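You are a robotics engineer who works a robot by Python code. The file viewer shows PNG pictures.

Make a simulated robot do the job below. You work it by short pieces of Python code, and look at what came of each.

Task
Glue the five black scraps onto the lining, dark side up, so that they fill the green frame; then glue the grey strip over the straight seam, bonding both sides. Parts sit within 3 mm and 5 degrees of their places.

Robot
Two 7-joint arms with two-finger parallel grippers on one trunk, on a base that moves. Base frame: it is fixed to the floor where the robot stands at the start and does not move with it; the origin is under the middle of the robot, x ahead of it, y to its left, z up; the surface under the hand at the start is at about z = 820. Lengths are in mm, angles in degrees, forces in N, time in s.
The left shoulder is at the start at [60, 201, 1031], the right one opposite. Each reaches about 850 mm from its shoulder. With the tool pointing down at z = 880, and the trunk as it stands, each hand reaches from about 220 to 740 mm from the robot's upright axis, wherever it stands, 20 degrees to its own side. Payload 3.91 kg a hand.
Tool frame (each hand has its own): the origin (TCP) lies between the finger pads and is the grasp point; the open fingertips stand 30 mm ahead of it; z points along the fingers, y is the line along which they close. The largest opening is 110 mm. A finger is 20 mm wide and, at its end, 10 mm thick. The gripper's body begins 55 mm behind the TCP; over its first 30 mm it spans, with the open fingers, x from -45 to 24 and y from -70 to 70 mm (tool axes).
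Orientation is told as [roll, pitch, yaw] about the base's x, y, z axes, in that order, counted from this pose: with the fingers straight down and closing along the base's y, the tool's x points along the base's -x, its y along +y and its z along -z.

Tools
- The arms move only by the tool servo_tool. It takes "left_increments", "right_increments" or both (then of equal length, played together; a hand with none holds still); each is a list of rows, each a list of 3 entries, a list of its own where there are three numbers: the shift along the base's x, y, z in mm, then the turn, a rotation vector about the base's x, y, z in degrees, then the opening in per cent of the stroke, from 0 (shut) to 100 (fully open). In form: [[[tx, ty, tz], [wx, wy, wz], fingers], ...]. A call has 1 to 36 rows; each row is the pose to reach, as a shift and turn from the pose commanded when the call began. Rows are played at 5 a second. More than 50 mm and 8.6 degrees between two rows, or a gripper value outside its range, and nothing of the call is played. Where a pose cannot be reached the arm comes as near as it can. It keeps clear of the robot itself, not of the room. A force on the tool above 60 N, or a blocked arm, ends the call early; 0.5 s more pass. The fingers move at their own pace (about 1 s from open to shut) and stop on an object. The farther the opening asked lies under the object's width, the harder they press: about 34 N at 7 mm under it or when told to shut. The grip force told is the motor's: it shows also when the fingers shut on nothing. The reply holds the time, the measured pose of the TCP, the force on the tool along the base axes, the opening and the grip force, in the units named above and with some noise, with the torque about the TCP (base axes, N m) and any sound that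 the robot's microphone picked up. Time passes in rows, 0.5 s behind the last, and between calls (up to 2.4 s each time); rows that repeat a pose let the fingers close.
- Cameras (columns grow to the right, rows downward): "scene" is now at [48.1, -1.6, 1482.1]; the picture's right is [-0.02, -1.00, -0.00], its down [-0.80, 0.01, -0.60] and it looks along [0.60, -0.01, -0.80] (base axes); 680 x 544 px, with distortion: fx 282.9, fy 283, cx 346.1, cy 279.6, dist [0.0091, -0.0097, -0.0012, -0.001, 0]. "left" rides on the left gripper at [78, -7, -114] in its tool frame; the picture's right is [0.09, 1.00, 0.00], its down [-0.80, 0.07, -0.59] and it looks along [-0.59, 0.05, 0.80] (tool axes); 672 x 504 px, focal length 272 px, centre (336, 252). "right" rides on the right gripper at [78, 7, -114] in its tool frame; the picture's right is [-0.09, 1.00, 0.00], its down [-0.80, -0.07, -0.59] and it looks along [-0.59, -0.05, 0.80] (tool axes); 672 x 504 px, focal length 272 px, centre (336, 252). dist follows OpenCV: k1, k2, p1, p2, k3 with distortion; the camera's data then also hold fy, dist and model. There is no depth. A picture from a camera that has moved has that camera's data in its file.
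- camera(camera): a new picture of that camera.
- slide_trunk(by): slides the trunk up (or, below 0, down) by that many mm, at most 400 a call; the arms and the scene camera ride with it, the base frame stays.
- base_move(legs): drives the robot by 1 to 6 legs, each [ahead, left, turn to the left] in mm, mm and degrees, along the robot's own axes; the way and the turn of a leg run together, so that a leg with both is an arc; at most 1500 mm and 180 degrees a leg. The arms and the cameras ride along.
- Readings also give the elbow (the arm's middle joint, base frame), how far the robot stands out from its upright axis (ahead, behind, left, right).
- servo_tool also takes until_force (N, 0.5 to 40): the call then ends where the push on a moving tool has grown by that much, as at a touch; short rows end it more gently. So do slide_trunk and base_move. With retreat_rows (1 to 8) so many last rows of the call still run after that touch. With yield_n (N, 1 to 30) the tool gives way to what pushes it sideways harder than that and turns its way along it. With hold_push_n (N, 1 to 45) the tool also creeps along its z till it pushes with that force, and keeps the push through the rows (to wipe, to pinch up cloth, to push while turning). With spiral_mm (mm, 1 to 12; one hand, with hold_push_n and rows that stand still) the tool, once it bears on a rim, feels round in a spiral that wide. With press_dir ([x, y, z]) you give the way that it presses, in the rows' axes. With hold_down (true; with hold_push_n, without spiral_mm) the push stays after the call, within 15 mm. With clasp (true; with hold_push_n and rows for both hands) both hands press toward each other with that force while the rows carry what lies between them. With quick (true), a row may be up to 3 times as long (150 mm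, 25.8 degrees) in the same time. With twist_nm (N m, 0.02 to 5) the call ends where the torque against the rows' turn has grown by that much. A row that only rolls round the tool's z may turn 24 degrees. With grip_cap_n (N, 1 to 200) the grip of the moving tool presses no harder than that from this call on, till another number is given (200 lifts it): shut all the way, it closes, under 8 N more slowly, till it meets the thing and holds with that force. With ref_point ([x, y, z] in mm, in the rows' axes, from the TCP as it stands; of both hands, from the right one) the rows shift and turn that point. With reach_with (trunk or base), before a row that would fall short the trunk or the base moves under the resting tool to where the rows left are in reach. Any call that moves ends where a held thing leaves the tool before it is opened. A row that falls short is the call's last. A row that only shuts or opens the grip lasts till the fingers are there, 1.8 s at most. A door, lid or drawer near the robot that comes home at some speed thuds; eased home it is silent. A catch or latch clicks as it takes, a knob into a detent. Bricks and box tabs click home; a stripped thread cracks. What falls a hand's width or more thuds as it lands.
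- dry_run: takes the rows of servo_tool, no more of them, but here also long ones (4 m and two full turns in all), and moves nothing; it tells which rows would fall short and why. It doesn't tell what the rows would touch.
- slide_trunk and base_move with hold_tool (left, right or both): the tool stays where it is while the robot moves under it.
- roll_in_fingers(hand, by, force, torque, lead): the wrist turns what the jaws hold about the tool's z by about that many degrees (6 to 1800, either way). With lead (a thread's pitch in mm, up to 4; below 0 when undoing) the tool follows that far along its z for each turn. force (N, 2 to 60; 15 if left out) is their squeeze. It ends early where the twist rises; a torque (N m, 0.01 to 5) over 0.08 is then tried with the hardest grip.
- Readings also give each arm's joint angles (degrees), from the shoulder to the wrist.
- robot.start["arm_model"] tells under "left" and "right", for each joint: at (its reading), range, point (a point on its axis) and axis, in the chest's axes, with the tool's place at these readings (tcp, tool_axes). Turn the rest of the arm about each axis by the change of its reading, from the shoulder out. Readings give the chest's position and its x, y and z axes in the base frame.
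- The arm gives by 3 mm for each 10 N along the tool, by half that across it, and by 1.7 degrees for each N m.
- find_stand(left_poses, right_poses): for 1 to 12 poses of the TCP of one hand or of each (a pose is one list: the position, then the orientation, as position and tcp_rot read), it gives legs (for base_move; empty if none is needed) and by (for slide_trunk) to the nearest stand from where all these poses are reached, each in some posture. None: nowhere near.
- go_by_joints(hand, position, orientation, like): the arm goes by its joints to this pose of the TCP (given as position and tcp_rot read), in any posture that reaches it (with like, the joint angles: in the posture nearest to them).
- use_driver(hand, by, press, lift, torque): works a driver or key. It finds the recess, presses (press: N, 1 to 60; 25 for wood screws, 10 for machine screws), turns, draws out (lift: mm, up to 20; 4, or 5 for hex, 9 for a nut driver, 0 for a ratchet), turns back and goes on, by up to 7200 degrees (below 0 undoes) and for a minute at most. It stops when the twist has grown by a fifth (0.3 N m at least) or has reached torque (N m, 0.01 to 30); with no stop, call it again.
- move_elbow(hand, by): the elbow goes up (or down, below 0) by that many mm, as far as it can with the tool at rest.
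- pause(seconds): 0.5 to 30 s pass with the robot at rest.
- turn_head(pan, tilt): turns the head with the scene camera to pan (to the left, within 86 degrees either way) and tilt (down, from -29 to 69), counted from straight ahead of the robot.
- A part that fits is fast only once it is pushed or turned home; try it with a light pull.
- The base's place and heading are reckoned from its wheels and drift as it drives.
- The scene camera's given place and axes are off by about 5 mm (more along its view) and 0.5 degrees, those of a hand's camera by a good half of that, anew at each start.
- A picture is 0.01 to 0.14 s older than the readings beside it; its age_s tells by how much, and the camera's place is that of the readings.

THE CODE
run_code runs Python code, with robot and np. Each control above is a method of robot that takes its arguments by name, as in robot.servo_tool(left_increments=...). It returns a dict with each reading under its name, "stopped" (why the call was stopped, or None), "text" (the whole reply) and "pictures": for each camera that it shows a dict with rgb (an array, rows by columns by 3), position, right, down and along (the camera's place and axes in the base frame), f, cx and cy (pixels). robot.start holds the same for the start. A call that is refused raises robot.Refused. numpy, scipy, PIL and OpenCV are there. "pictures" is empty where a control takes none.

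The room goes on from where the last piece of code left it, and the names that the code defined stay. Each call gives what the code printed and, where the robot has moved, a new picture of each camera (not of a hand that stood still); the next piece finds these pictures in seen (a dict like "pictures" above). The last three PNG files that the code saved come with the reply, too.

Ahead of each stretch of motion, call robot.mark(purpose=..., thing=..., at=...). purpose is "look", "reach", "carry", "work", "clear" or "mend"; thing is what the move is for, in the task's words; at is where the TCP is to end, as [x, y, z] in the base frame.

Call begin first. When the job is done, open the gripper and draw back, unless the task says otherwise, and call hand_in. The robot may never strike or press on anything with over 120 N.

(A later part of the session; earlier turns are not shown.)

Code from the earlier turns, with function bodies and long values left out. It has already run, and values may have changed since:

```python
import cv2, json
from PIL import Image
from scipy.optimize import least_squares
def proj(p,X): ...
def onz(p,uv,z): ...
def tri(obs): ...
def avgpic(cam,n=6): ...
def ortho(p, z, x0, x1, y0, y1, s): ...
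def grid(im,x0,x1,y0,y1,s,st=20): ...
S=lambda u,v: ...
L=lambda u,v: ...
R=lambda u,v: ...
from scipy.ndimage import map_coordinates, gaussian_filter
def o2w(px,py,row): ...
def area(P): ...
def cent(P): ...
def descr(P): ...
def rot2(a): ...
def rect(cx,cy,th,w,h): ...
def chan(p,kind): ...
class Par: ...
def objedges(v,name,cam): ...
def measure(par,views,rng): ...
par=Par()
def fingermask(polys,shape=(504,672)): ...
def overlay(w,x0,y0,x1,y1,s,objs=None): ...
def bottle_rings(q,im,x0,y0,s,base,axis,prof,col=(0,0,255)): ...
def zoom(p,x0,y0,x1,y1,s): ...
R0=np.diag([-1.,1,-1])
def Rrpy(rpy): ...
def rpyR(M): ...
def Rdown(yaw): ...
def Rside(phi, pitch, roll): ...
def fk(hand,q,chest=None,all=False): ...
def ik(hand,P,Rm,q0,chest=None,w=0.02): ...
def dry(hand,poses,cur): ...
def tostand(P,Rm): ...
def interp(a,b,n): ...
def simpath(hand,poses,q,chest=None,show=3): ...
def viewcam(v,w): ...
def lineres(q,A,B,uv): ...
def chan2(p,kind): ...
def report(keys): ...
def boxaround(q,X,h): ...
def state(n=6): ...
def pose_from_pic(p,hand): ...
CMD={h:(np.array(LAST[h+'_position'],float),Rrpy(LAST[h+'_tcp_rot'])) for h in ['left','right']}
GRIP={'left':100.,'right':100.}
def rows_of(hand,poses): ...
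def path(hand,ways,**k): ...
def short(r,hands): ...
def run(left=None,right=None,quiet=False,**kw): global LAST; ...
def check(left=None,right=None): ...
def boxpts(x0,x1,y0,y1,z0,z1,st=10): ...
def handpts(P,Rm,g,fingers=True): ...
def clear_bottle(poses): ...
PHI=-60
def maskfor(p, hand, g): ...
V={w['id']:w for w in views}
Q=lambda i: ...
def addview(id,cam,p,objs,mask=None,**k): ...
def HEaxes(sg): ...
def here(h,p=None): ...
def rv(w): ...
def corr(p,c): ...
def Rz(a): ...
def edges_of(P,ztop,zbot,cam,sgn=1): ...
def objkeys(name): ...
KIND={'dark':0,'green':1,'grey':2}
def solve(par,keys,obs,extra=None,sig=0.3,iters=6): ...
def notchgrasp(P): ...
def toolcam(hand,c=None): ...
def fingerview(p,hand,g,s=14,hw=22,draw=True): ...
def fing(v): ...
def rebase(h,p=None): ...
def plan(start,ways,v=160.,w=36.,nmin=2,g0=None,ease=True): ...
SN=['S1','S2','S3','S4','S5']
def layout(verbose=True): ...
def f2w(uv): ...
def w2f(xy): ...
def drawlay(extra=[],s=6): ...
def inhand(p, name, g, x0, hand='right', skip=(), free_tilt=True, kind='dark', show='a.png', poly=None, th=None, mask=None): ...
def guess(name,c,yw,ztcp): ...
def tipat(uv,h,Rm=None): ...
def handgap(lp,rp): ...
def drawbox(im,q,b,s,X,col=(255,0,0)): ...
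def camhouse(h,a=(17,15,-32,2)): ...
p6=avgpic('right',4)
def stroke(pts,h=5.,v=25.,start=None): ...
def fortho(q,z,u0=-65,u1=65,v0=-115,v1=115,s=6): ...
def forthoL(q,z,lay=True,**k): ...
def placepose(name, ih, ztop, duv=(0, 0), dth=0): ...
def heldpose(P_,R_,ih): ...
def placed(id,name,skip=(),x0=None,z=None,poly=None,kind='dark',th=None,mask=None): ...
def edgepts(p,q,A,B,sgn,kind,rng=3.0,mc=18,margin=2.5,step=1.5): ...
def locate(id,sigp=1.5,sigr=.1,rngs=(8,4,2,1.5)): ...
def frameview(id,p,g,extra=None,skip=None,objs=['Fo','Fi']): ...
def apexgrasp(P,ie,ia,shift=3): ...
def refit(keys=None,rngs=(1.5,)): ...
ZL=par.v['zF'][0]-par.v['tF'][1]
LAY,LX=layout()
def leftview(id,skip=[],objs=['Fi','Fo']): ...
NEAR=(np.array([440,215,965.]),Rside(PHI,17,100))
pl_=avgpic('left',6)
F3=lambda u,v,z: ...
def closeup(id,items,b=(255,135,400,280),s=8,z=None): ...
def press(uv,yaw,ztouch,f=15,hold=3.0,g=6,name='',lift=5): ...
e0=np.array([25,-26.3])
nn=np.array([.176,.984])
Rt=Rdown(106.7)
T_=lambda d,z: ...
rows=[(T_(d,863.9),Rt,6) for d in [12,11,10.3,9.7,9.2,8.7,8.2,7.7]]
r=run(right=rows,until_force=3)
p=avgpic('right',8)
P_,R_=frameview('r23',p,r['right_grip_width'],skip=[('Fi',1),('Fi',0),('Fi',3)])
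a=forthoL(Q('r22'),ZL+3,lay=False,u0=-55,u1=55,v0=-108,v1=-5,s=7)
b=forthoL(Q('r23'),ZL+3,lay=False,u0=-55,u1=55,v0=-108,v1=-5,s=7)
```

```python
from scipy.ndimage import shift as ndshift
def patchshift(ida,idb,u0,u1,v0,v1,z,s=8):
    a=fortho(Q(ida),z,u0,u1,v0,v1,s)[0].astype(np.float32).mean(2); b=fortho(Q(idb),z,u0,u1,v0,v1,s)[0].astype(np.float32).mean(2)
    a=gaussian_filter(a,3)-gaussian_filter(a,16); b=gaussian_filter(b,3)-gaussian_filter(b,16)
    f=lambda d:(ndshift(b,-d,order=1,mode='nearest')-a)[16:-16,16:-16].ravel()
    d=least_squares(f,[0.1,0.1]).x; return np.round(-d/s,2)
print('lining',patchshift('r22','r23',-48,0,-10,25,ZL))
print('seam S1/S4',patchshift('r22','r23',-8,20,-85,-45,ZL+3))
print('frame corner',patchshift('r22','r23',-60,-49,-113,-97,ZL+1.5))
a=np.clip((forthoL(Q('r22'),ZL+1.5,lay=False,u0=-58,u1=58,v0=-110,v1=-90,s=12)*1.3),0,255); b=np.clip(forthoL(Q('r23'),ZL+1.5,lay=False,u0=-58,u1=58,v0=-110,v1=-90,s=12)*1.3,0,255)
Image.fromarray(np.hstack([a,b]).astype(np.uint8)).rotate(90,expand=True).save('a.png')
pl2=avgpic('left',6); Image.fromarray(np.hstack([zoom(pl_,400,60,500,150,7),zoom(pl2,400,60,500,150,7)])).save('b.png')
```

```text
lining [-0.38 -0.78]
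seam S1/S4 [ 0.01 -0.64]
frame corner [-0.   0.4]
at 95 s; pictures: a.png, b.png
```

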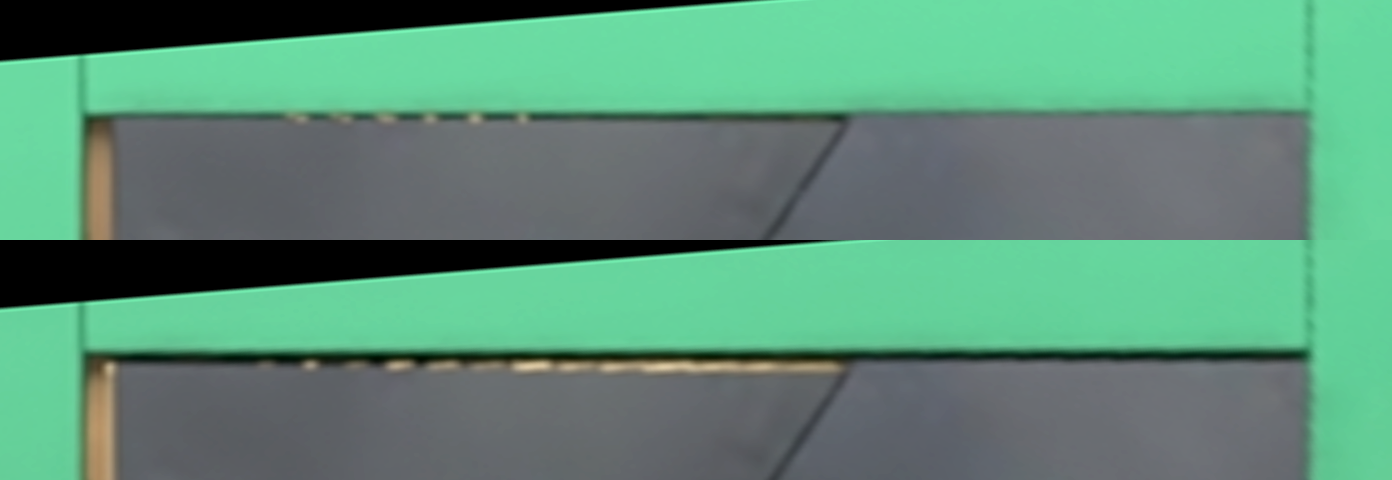

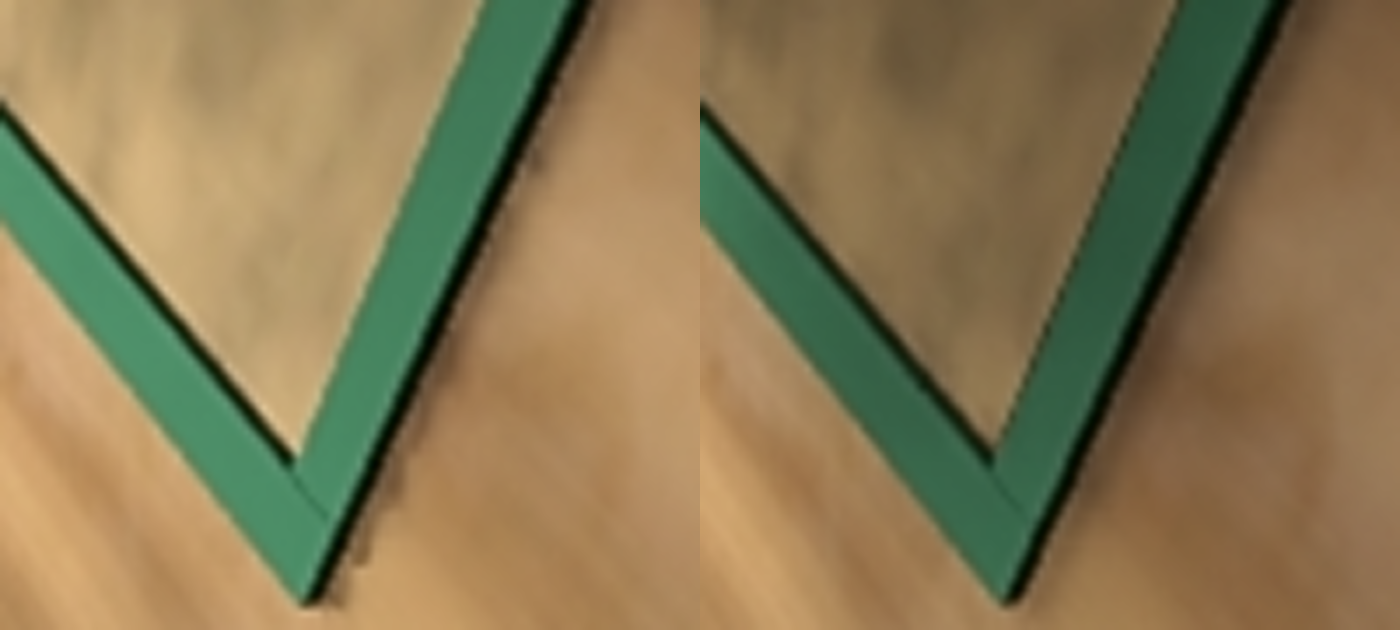

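```python
def endsgrasp(name,v,flip=False):
    i=SN.index(name); c=cent(par.v[name])+rot2(-LX[i][2])@(np.array([0,v])-LX[i][:2]); yw=90-LX[i][2]+(180 if flip else 0)
    return c,yw
c,yw=endsgrasp('S5',0.3); print(c,yw)
CMD['right']=(P_+[0,-.7,0],Rt); P0_=CMD['right'][0]
robot.mark(purpose='reach',thing='black scrap (seam piece)',at=[*c.round().tolist(),868])
r=run(right=path('right',[(P0_+[1,4,16],Rt,6,60),([540,-80,905],Rdown(99),100),([c[0],c[1],884],Rdown(yw),None,170)],v=190))
p=avgpic('right',4); here('right',p)
P_,R_=frameview('r24',p,r['right_grip_width'],objs=['S5'])
Image.fromarray(overlay(V['r24'],200,130,480,290,5)).save('a.png')
```

```text
[ 636.6  -209.88] 88.67765386421834
t=98.5 stopped=None
 right: P [635.9, -210.2, 884.3] rot [-0.1, -0.2, 88.5] F [0.1, -0.3, -0.7] T [0.0, 0.0, -0.01] w 109.4 gf 0.0 q [23.8, 49.0, 21.0, 65.3, -38.2, 68.4, -77.0] el [346.1, -270.2, 1204.2]
 right joints allow a turn about the tool's z of: [290.0, -100.0]
  err right [-0.7 -0.3  0.3] [ 0.2  -0.1  -0.18]
right at [ 635.12 -209.67  883.09] [-0.11 -0.42 88.55] minus cmd [-1.48  0.21 -0.91] [ 0.42 -0.12 -0.13]
r24 (0.296, 275) d [-0.84  0.03 -0.87 -0.05 -0.02  0.04] sd [0.33 0.31 0.24] TCP by picture [ 635.94 -210.17  883.87] [-0.1  -0.47 88.5 ]
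    {'S5.0': (30, 0.13), 'S5.1': (112, -0.32), 'S5.2': (42, 0.02), 'S5.3': (46, -0.18), 'S5.4': (45, -0.86)}
at 99 s; pictures: scene, right, a.png
```

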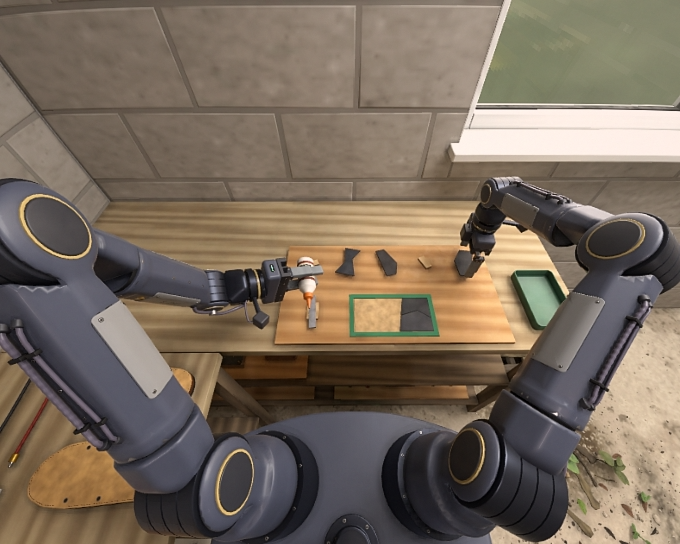

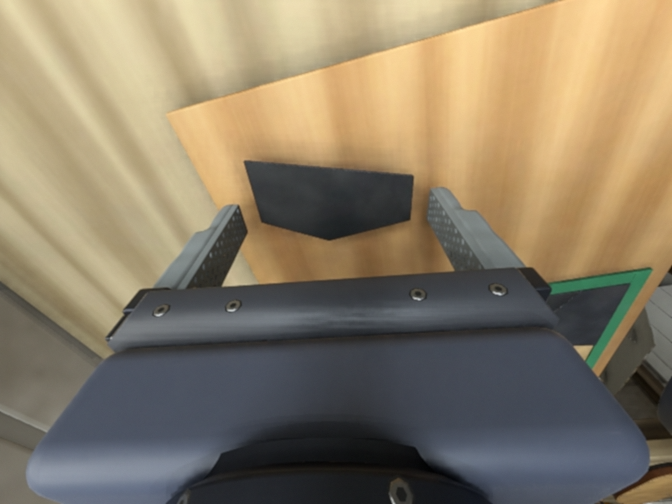

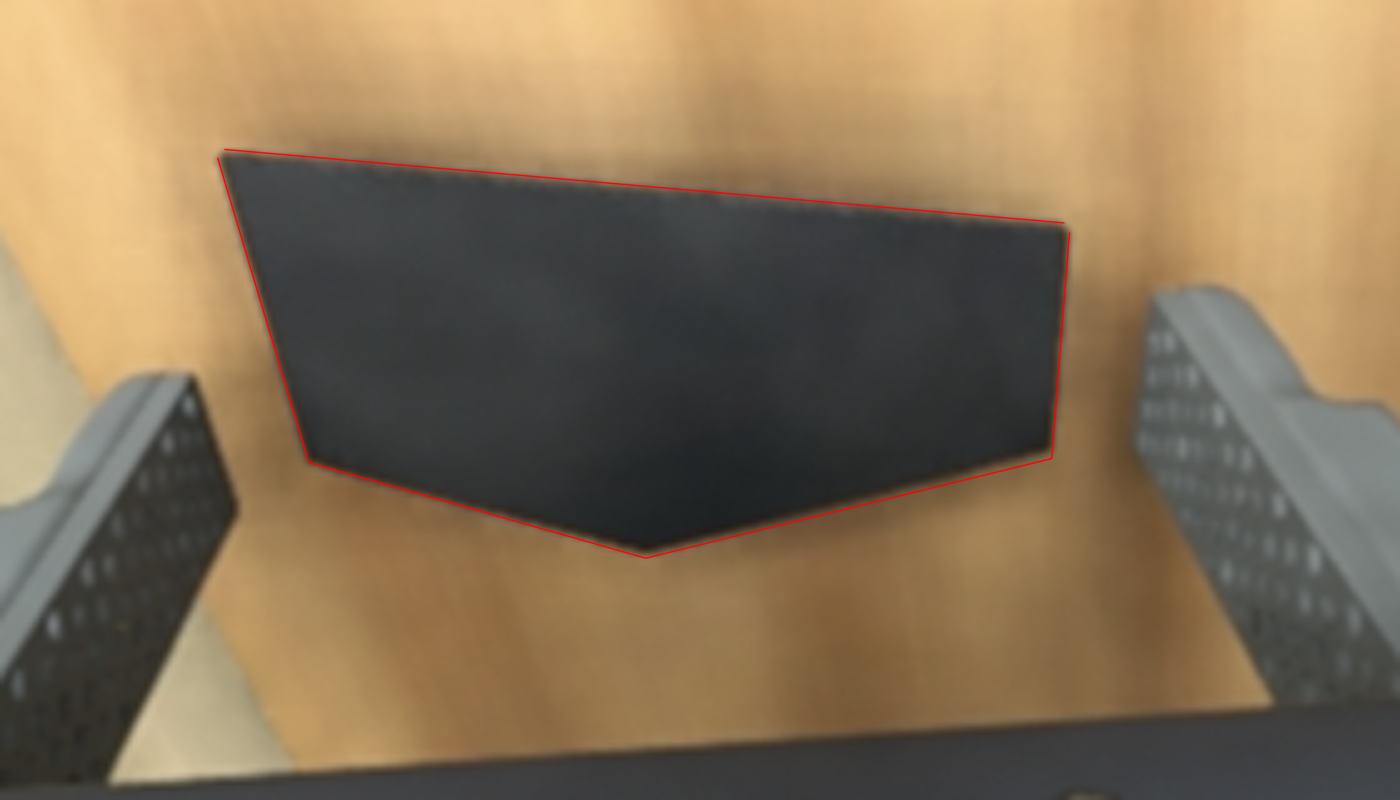

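```python
addview('r6','right',p6,['S5'],maskfor(p6,'right',42.1)); locate('r6')
V['r5']['skip']=[('S5',4)]
use=[V[i] for i in ['r24','r6','r5','r4','r3']]
for rng in (2,1.5):
    o=[x for x in measure(par,use,rng) if x[1]=='S5' and not (x[2]==4 and x[0]['id'] not in('r24','r6'))]; print(solve(par,['S5','d_r24','d_r6'],o))
print(descr(par.v['S5'])); LAY,LX=layout(); P_,R_=locate('r24')
c,yw=endsgrasp('S5',0.3); print(c,yw)
Image.fromarray(overlay(V['r24'],200,130,480,290,5)).save('b.png')
CMD['right']=(P_,R_); ZG=par.v['zS'][0]+28.3
Pg=np.array([c[0],c[1],ZG]); Rq=Rdown(yw)
r=run(right=path('right',[(Pg,Rq)],v=35)+[(Pg,Rq,100),(Pg,Rq,0),(Pg,Rq,0)],grip_cap_n=10)
p=avgpic('right',4); here('right',p)
IH,hm=inhand(p,'S5',r['right_grip_width'],guess('S5',c,yw,ZG))
```

```text
r6 (0.263, 226) d [ 0.55  0.5  -1.57 -0.03  0.    0.07] sd [0.36 0.45 0.57] TCP by picture [ 474.37 -238.81  906.32] [ 0.1  -0.57 96.58]
    {'S5.0': (9, 0.1), 'S5.1': (87, -0.41), 'S5.2': (40, -0.05), 'S5.3': (47, 0.16), 'S5.4': (43, -0.42)}
(0.127, 1238)
(0.126, 1231)
area 4335 c [ 639.1 -209.1] len [ 30.4 100.7  41.1  46.7  57.8] ang [101.7 100.4  79.8 114.  144. ] dir [ -91.3  -11.7   88.5  154.4 -169.6]
gaps [1.   0.97] res [ 0.2 -0.2 -0.3  0.1  0.2 -0.2 -0.1  0.2  0.2 -1.2 -0.1  0.4 -0.2  0.3  0.3 -0.3 -0.2  0.  -0.  -0.   0.2 -0.   0.  -0.2 -0.  -0.1  0.1 -0.1 -0.1  0.   0.
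 -0.2  0.1  0.2  0.1  0.2 -0.   0.1]
[[-24.39 -57.53 -26.44]
 [  3.17  42.62 187.22]
 [ -1.59  80.26 -21.41]
 [ 25.16 -63.61  58.39]
 [  2.45   1.35   1.21]]
r24 (0.11, 284) d [-0.84  0.   -0.82 -0.03 -0.02  0.01] sd [0.33 0.3  0.23] TCP by picture [ 635.94 -210.2   883.79] [-0.12 -0.45 88.53]
    {'S5.0': (29, 0.01), 'S5.1': (112, -0.17), 'S5.2': (42, 0.03), 'S5.3': (45, -0.28), 'S5.4': (56, -0.12)}
[ 636.6  -210.07] 88.79110992410017
t=101.1 stopped=None
 right: P [635.9, -209.7, 869.7] rot [0.3, 0.1, 88.9] F [-0.4, -0.4, -0.3] T [0.01, 0.0, -0.01] w 98.5 gf 9.1 q [23.7, 50.6, 20.3, 65.1, -38.8, 67.4, -77.2] el [352.1, -265.5, 1198.3]
 right joints allow a turn about the tool's z of: [290.0, -100.0]
  err right [-0.7  0.4  1.2] [-0.09  0.3   0.11]
right at [ 635.8  -209.45  868.03] [ 0.19  0.11 88.91] minus cmd [-0.8   0.62 -0.45] [-0.1   0.19  0.12]
in hand S5 [  0.82  -1.49 -89.4  -27.05  -1.08   2.16] sd [0.33 0.53 0.43 0.83 0.73 0.92] {1: (119, -0.02), 2: (17, -0.0), 3: (48, -0.04), 4: (60, 0.03)}
at 101 s; pictures: scene, right, b.png, a.png
```

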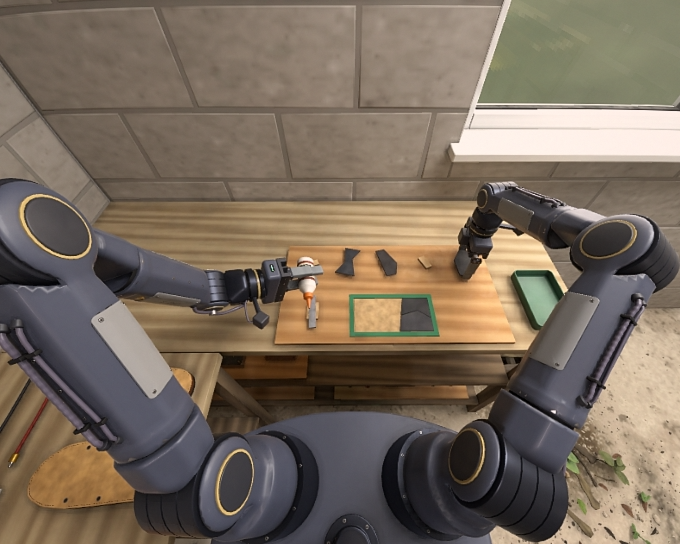

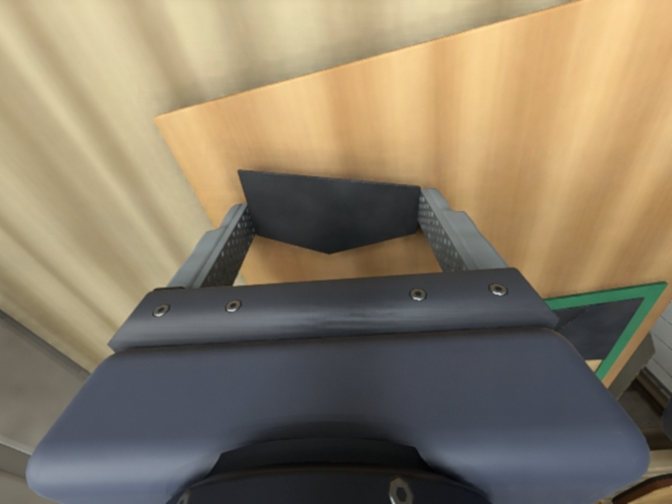

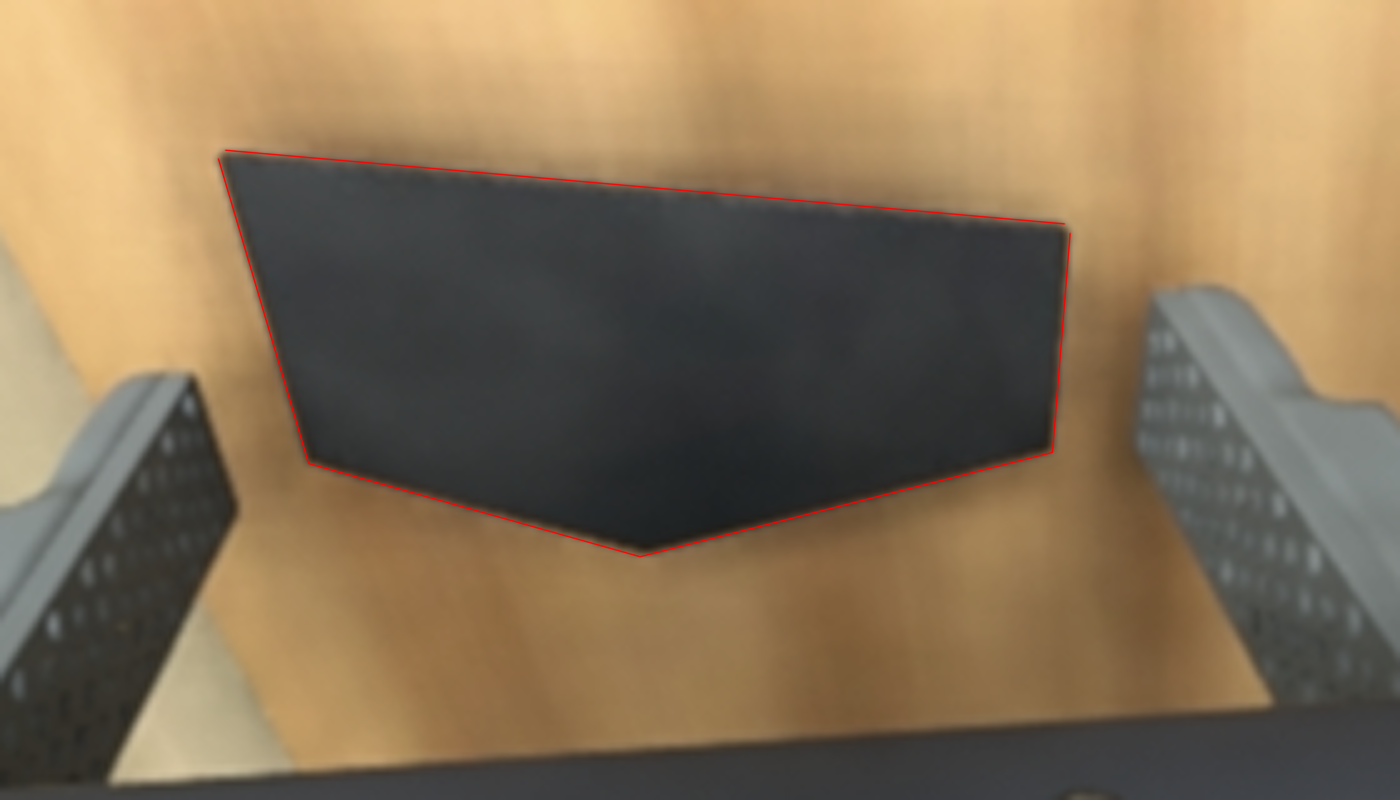

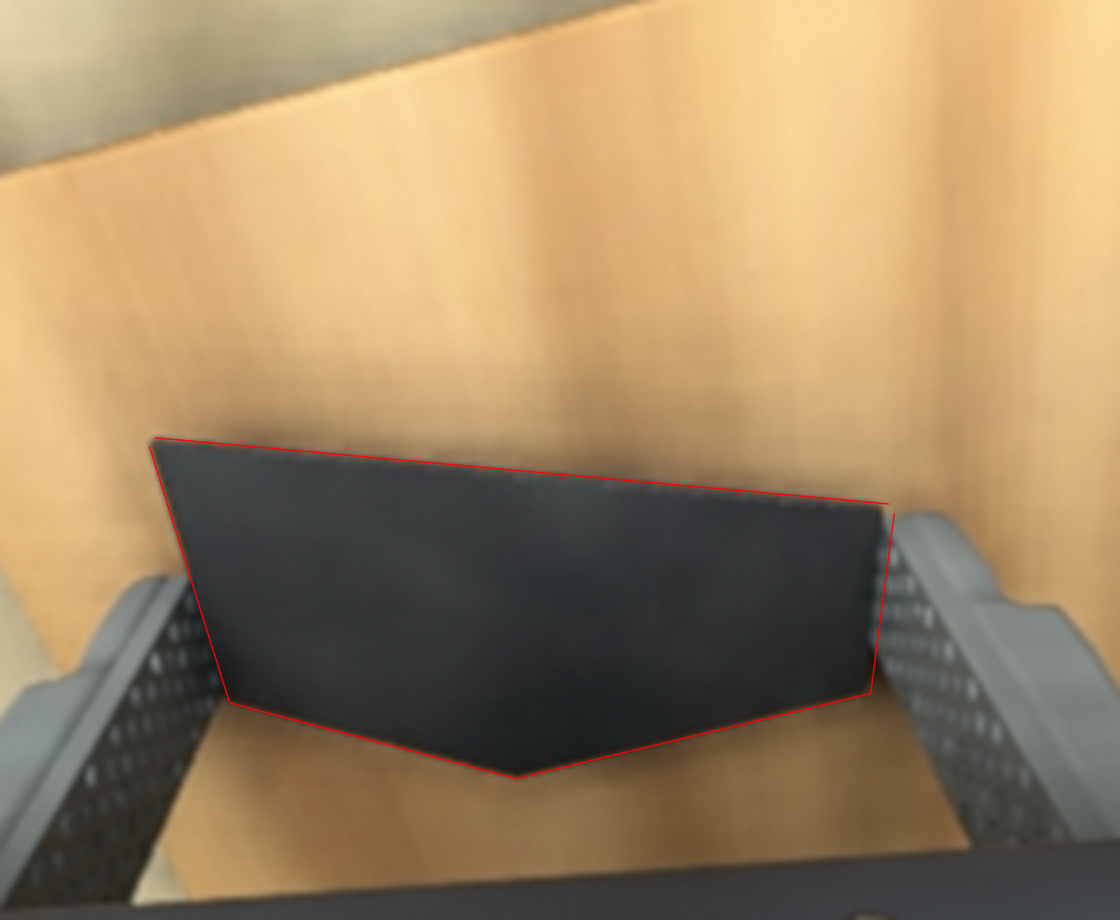

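```python
def inhand2(p,name,g,x0,sig=(2,.25,1,.4,.4,.4),skip=(),kind='dark',show='a.png',poly=None,th=None,b=(200,100,480,290)):
    tc=toolcam('right'); q=dict(p); q.update(position=R0@tc['position'],right=R0@tc['right'],down=R0@tc['down'],along=R0@tc['along'])
    loc=poly if poly is not None else par.v[name]-cent(par.v[name]); th=th or par.v['zS'][1]; m=maskfor(p,'right',g); bias=par.v['b_right'][KIND[kind]]
    def edges(x):
        M=rv([x[4],x[5],0])@Rz(x[2]); t=np.array([x[0],x[1],x[3]]); cam=M.T@(q['position']-t)
        return edges_of(loc,0,-th,cam)@M.T+t
    x=np.array(list(x0)+[0,0],float)[:6]; xp=x.copy()
    for rng in (4,2.5,1.5):
        ob=[]
        for i,(A,B) in enumerate(edges(x)):
            if i in skip: continue
            uv=edgepts(p,q,A,B,1,kind,rng)
            if len(uv): uv=uv[m[uv[:,1].round().astype(int),uv[:,0].round().astype(int)]==0]
            if len(uv)>4: ob.append((i,uv))
        def f(x):
            E=edges(x); return np.concatenate([(lineres(q,*E[i],uv)-bias)/.25*np.sqrt(min(1,4/len(uv))) for i,uv in ob]+[(x-xp)/sig])
        s=least_squares(f,x,loss='soft_l1'); x=s.x
    E=edges(x); print('in hand',name,x,'prior',xp[:4],{i:(len(uv),round(float(np.median(lineres(q,*E[i],uv)-bias)),2)) for i,uv in ob})
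    if show:
        im=zoom(p,*b,5)
        for A,B in E: cv2.line(im,*[tuple(((proj(q,X)+.5-b[:2])*5*16).astype(int)) for X in (A,B)],(255,0,0),1,cv2.LINE_AA,4)
        Image.fromarray(im).save(show)
    allpts=proj(q,E.reshape(-1,3)); hm=np.zeros((504,672),np.uint8); cv2.fillConvexPoly(hm,cv2.convexHull(allpts.astype(np.int32)),1)
    return x,np.maximum(m,cv2.dilate(hm,np.ones((9,9),np.uint8)))
g5=guess('S5',c,yw,ZG)
WAIT=(np.array([580,-165,900.]),Rdown(92))
Pp,Rp=placepose('S5',np.r_[g5,0,0],ZL+3)
robot.mark(purpose='carry',thing='black scrap (seam piece)',at=Pp.round().tolist())
r=run(right=path('right',[(Pg+[0,0,16],Rq,None,70),WAIT],v=140))
p=avgpic('right',4); IH,hm=inhand2(p,'S5',r['right_grip_width'],g5)
GO=np.array([2,-.7])   # beads land this much short of the asked place
loop5=np.array([(38,-1),(5,20),(-38,9),(-38,-2),(38,-17),(38,-9)],float)
Image.fromarray(drawlay([loop5])).save('b.png')
st=stroke(loop5+GO,h=1.5,v=32); print(len(st),handgap(st,[WAIT]))
```

```text
t=102.9 stopped=None
 right: P [580.0, -164.6, 901.3] rot [0.2, 0.2, 91.8] F [0.5, -0.3, -0.2] T [-0.01, 0.01, -0.02] w 98.5 gf 9.4 q [22.3, 40.5, 22.9, 82.2, -39.5, 63.9, -70.2] el [317.3, -265.0, 1244.4]
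 right joints allow a turn about the tool's z of: [300.0, -110.0]
  err right [0.  0.4 1.3] [-0.21  0.19 -0.2 ]
in hand S5 [  1.43  -2.4  -88.77 -28.56   0.1    0.55] prior [  1.05  -2.45 -88.79 -28.3 ] {1: (112, -0.04), 2: (17, 0.01), 3: (46, -0.1), 4: (60, 0.02)}
28 64.70253986718704
at 103 s; pictures: scene, right, a.png, b.png
```

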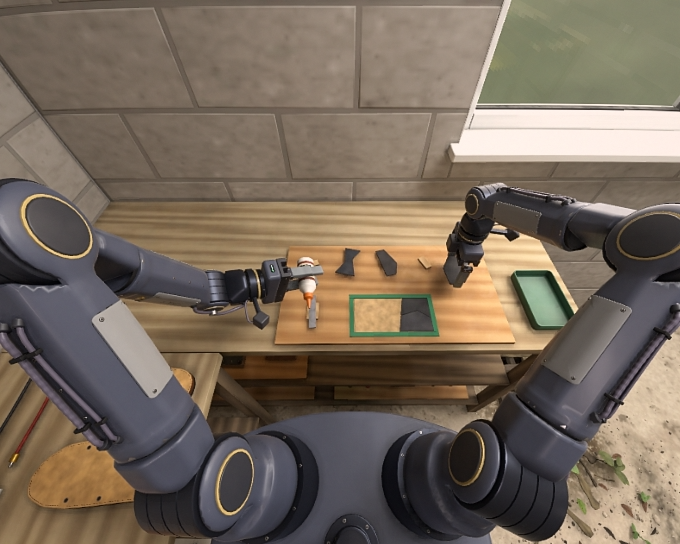

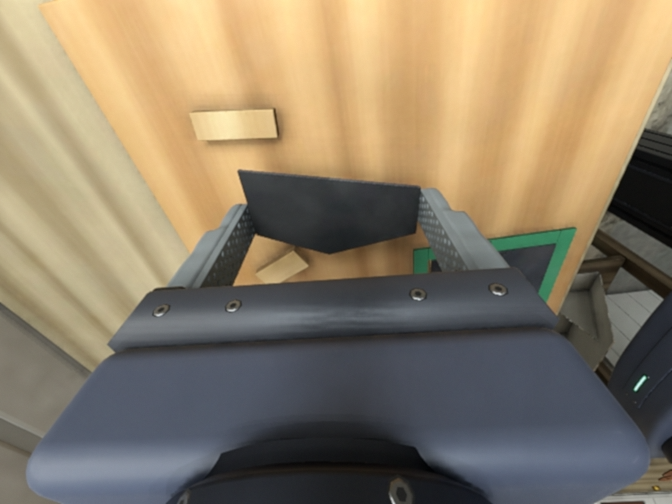

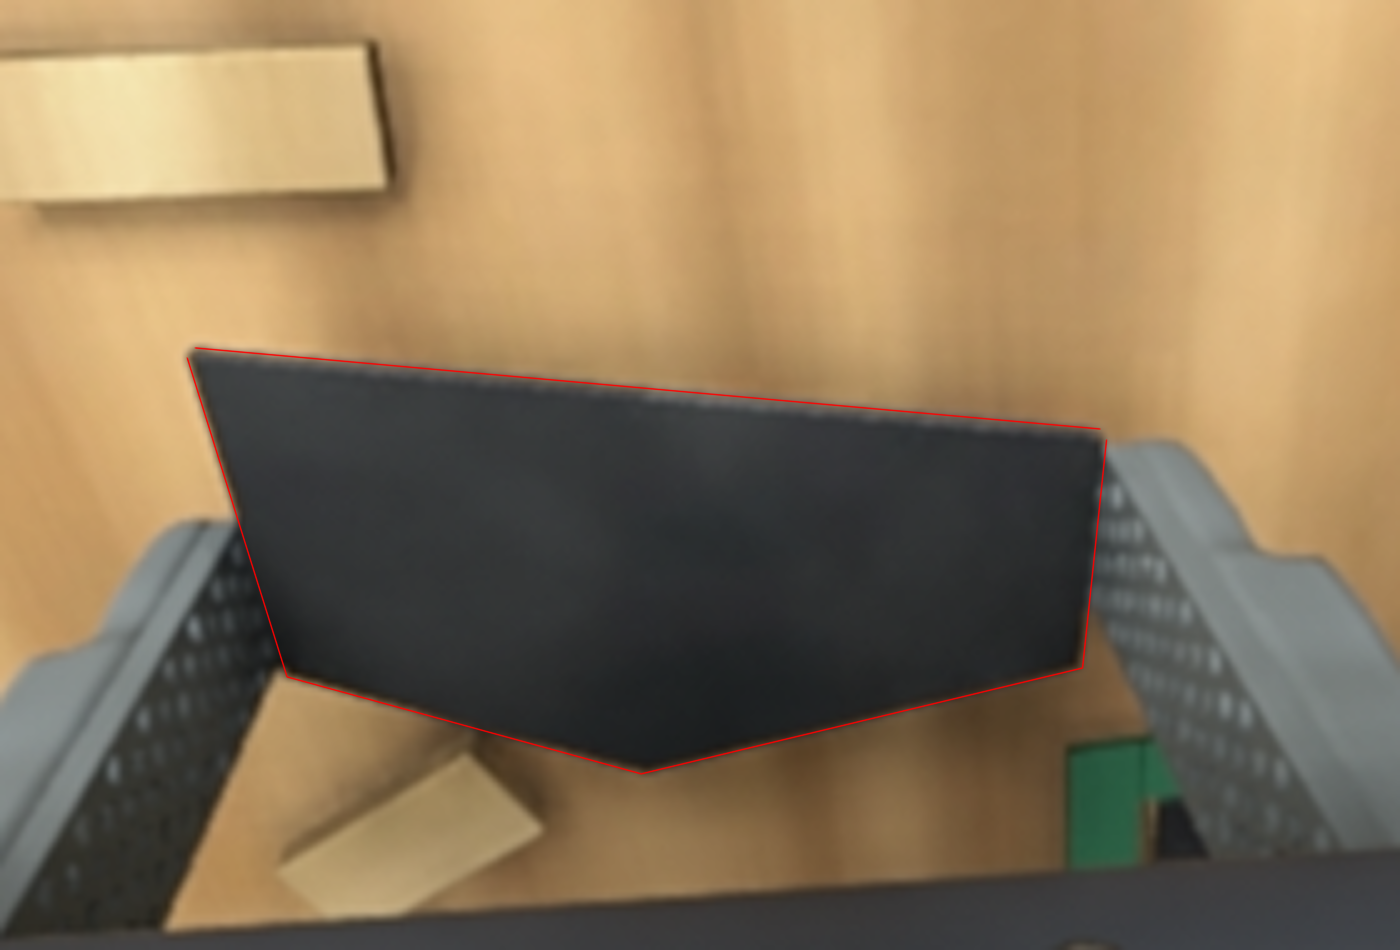

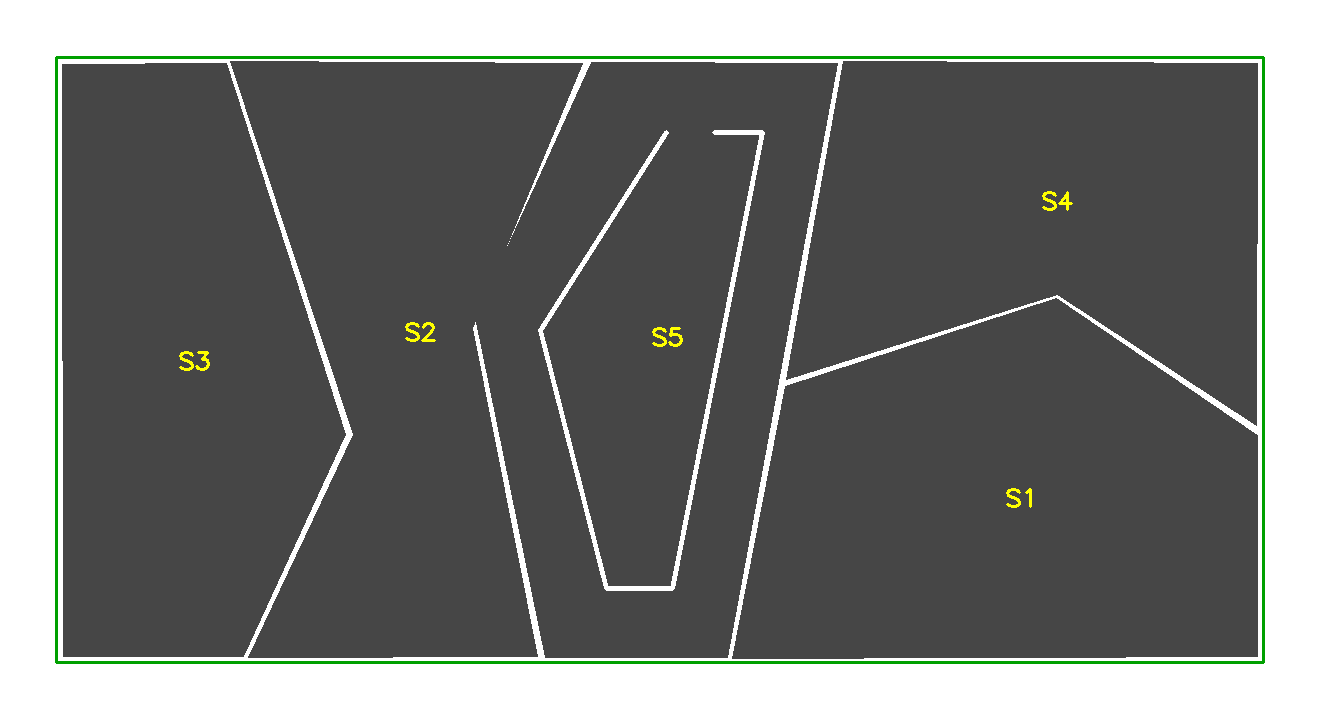

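```python
def glue(loop,name,h=1.5,v=31,back=None,cap=15):
    loop=np.array(loop,float)+GO; a=loop[0]; e=loop[-1]
    mid=lambda q:(q[0]*.5-5,q[1]*.45+75)
    pl=path('left',[tipat(mid(a),62,Rside(PHI,20,132)),tipat(a+[0,8],h+17),(*tipat(a,h),None,60)],v=200,w=40)
    robot.mark(purpose='carry',thing='glue bottle',at=pl[-1][0].round().tolist()); r=run(left=pl,grip_cap_n=6)
    if r['stopped']: return r
    st=stroke(loop,h=h,v=v)
    robot.mark(purpose='work',thing=name,at=st[-1][0].round().tolist()); r=run(left=st,grip_cap_n=cap)
    if r['stopped']: return r
    back=back or NEAR
    pl=path('left',[(*tipat(e+[0,1],h+18),None,80),tipat(mid(e),66,Rside(PHI,20,132)),back],v=200,w=40)
    robot.mark(purpose='clear',thing='glue bottle',at=back[0].round().tolist()); return run(left=pl,grip_cap_n=6)
r=glue(loop5+[0,-.5],'glue on the lining')
ps=avgpic('scene',4); Image.fromarray(forthoL(corr(ps,par.v['c_scene']),ZL+1)).save('a.png')
```

```text
t=105.4 stopped=None
 left: P [527.2, -26.5, 895.0] rot [-35.8, -61.1, -20.4] F [0.2, -1.5, -0.4] T [-0.01, 0.01, 0.01] w 37.5 gf 7.7 q [-30.1, 58.7, -9.6, 101.5, 124.6, 40.5, -143.8] el [303.8, 226.5, 1243.6]
 left joints allow a turn about the tool's z of: [80.0, -360.0]
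  err left [ 1.9 -3.5  3.5] [ 0.11 -0.04  0.08]
t=111.6 stopped=None
 left: P [527.3, -34.6, 894.9] rot [-36.7, -61.2, -19.6] F [-1.4, -0.3, 0.5] T [0.0, 0.07, 0.01] w 36.8 gf 12.5 q [-31.3, 59.5, -10.0, 100.8, 125.7, 40.9, -143.5] el [300.5, 219.6, 1245.7]
 left joints allow a turn about the tool's z of: [80.0, -360.0]
  err left [ 1.1 -3.7  3.4] [-0.33  0.01  0.09]
t=114.2 stopped=None
 left: P [440.9, 212.4, 967.9] rot [-72.7, -9.7, 27.2] F [-0.3, 0.3, -0.2] T [0.03, 0.01, 0.0] w 37.5 gf 7.3 q [2.5, 29.2, -11.9, 122.4, 86.1, 58.0, -74.5] el [195.8, 401.4, 1304.8]
 left joints allow a turn about the tool's z of: [90.0, -240.0]
  err left [ 0.9 -2.6  2.9] [ 0.11 -0.1   0.16]
at 114 s; pictures: scene, a.png
```

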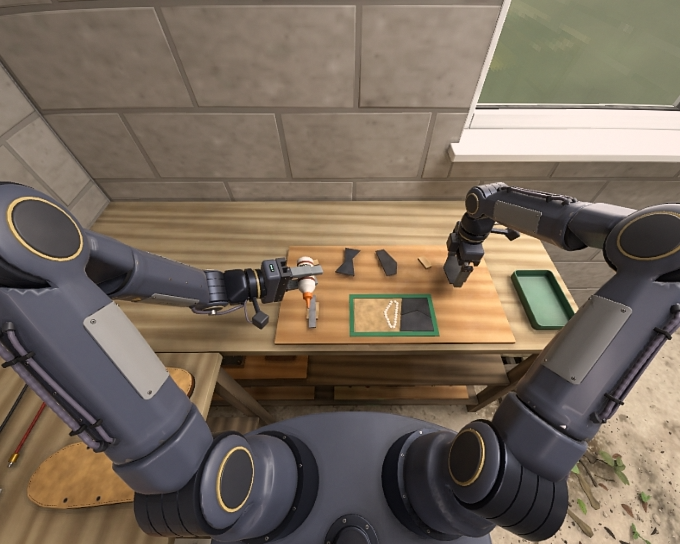

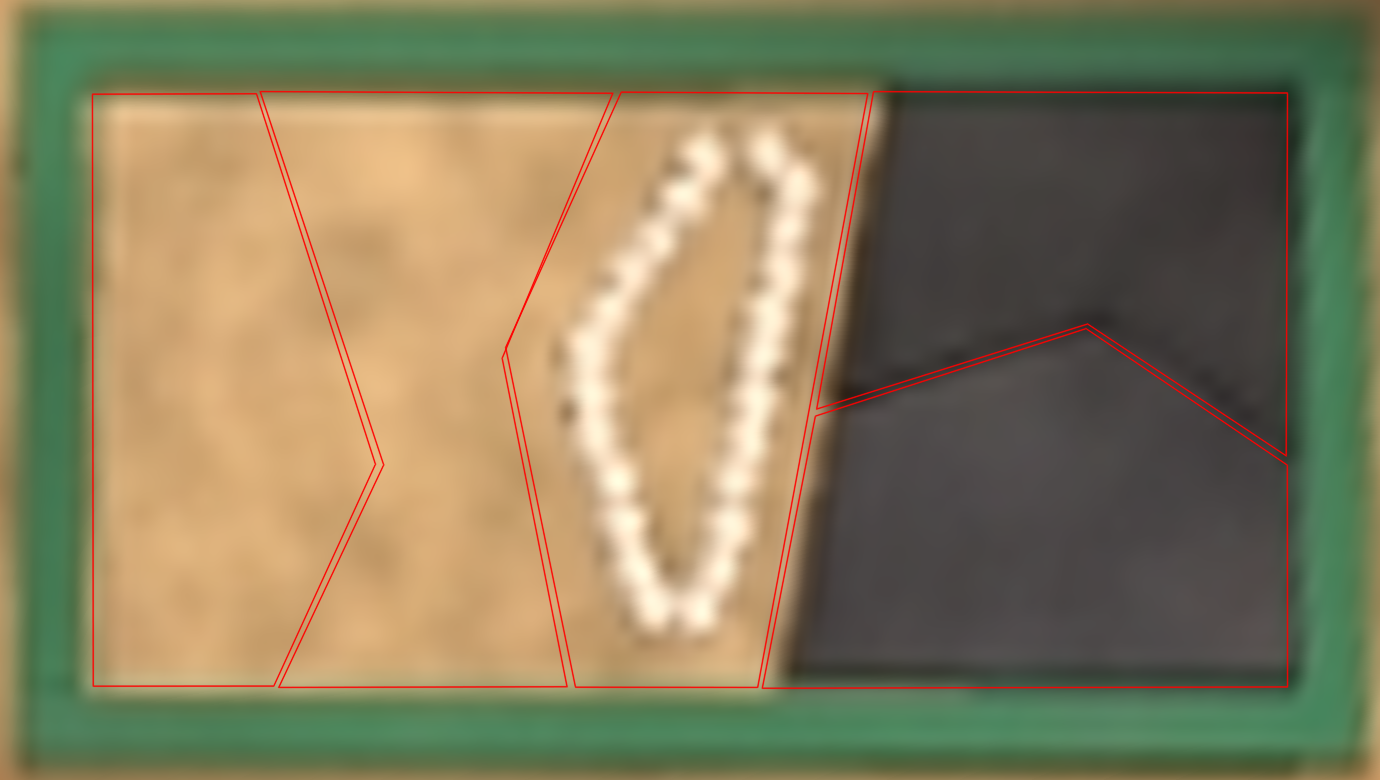

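```python
Pp,Rp=placepose('S5',IH,ZL+3); Pp[2]=864.7
robot.mark(purpose='carry',thing='black scrap (seam piece)',at=Pp.round().tolist())
r=run(right=path('right',[(Pp+[8,-14,20],Rp)],v=160))
p=avgpic('right',6); here('right',p)
P_,R_=frameview('r25',p,98.5,hm,skip=[('Fi',0),('Fi',1),('Fi',3)]); print(heldpose(P_,R_,IH),LX[4])
Image.fromarray(overlay(V['r25'],200,0,500,290,4)).save('a.png')
Image.fromarray(forthoL(Q('r25'),ZL+3,u0=-65,u1=65,v0=-118,v1=30,s=8)).save('b.png')
```

```text
t=116.4 stopped=None
 right: P [449.6, -12.8, 885.0] rot [0.0, 0.2, 96.9] F [-0.1, -0.9, -0.1] T [-0.01, 0.0, 0.0] w 98.5 gf 8.7 q [4.7, 35.5, 23.3, 109.4, -43.3, 52.3, -42.8] el [302.6, -212.5, 1283.1]
 right joints allow a turn about the tool's z of: [300.0, -140.0]
  err right [-1.1  0.7  0.3] [-0.2  -0.02  0.41]
right at [450.44 -12.01 885.48] [-0.    0.09 96.74] minus cmd [-0.29  1.44  0.78] [-0.09 -0.01  0.25]
r25 (0.057, 181) d [-0.43 -0.13  0.24  0.    0.01 -0.02] sd [0.36 1.21 0.9 ] TCP by picture [450.85 -11.97 885.2 ] [-0.01  0.09 96.76]
    {'Fo.1': (97, -0.27), 'Fo.3': (84, -0.28)}
(array([  9.1 , -12.04]), np.float64(1.48199084425105), np.float64(856.64619342921), array([0.01, 0.65])) [2.45 1.35 1.21]
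at 116 s; pictures: scene, right, a.png, b.png
```

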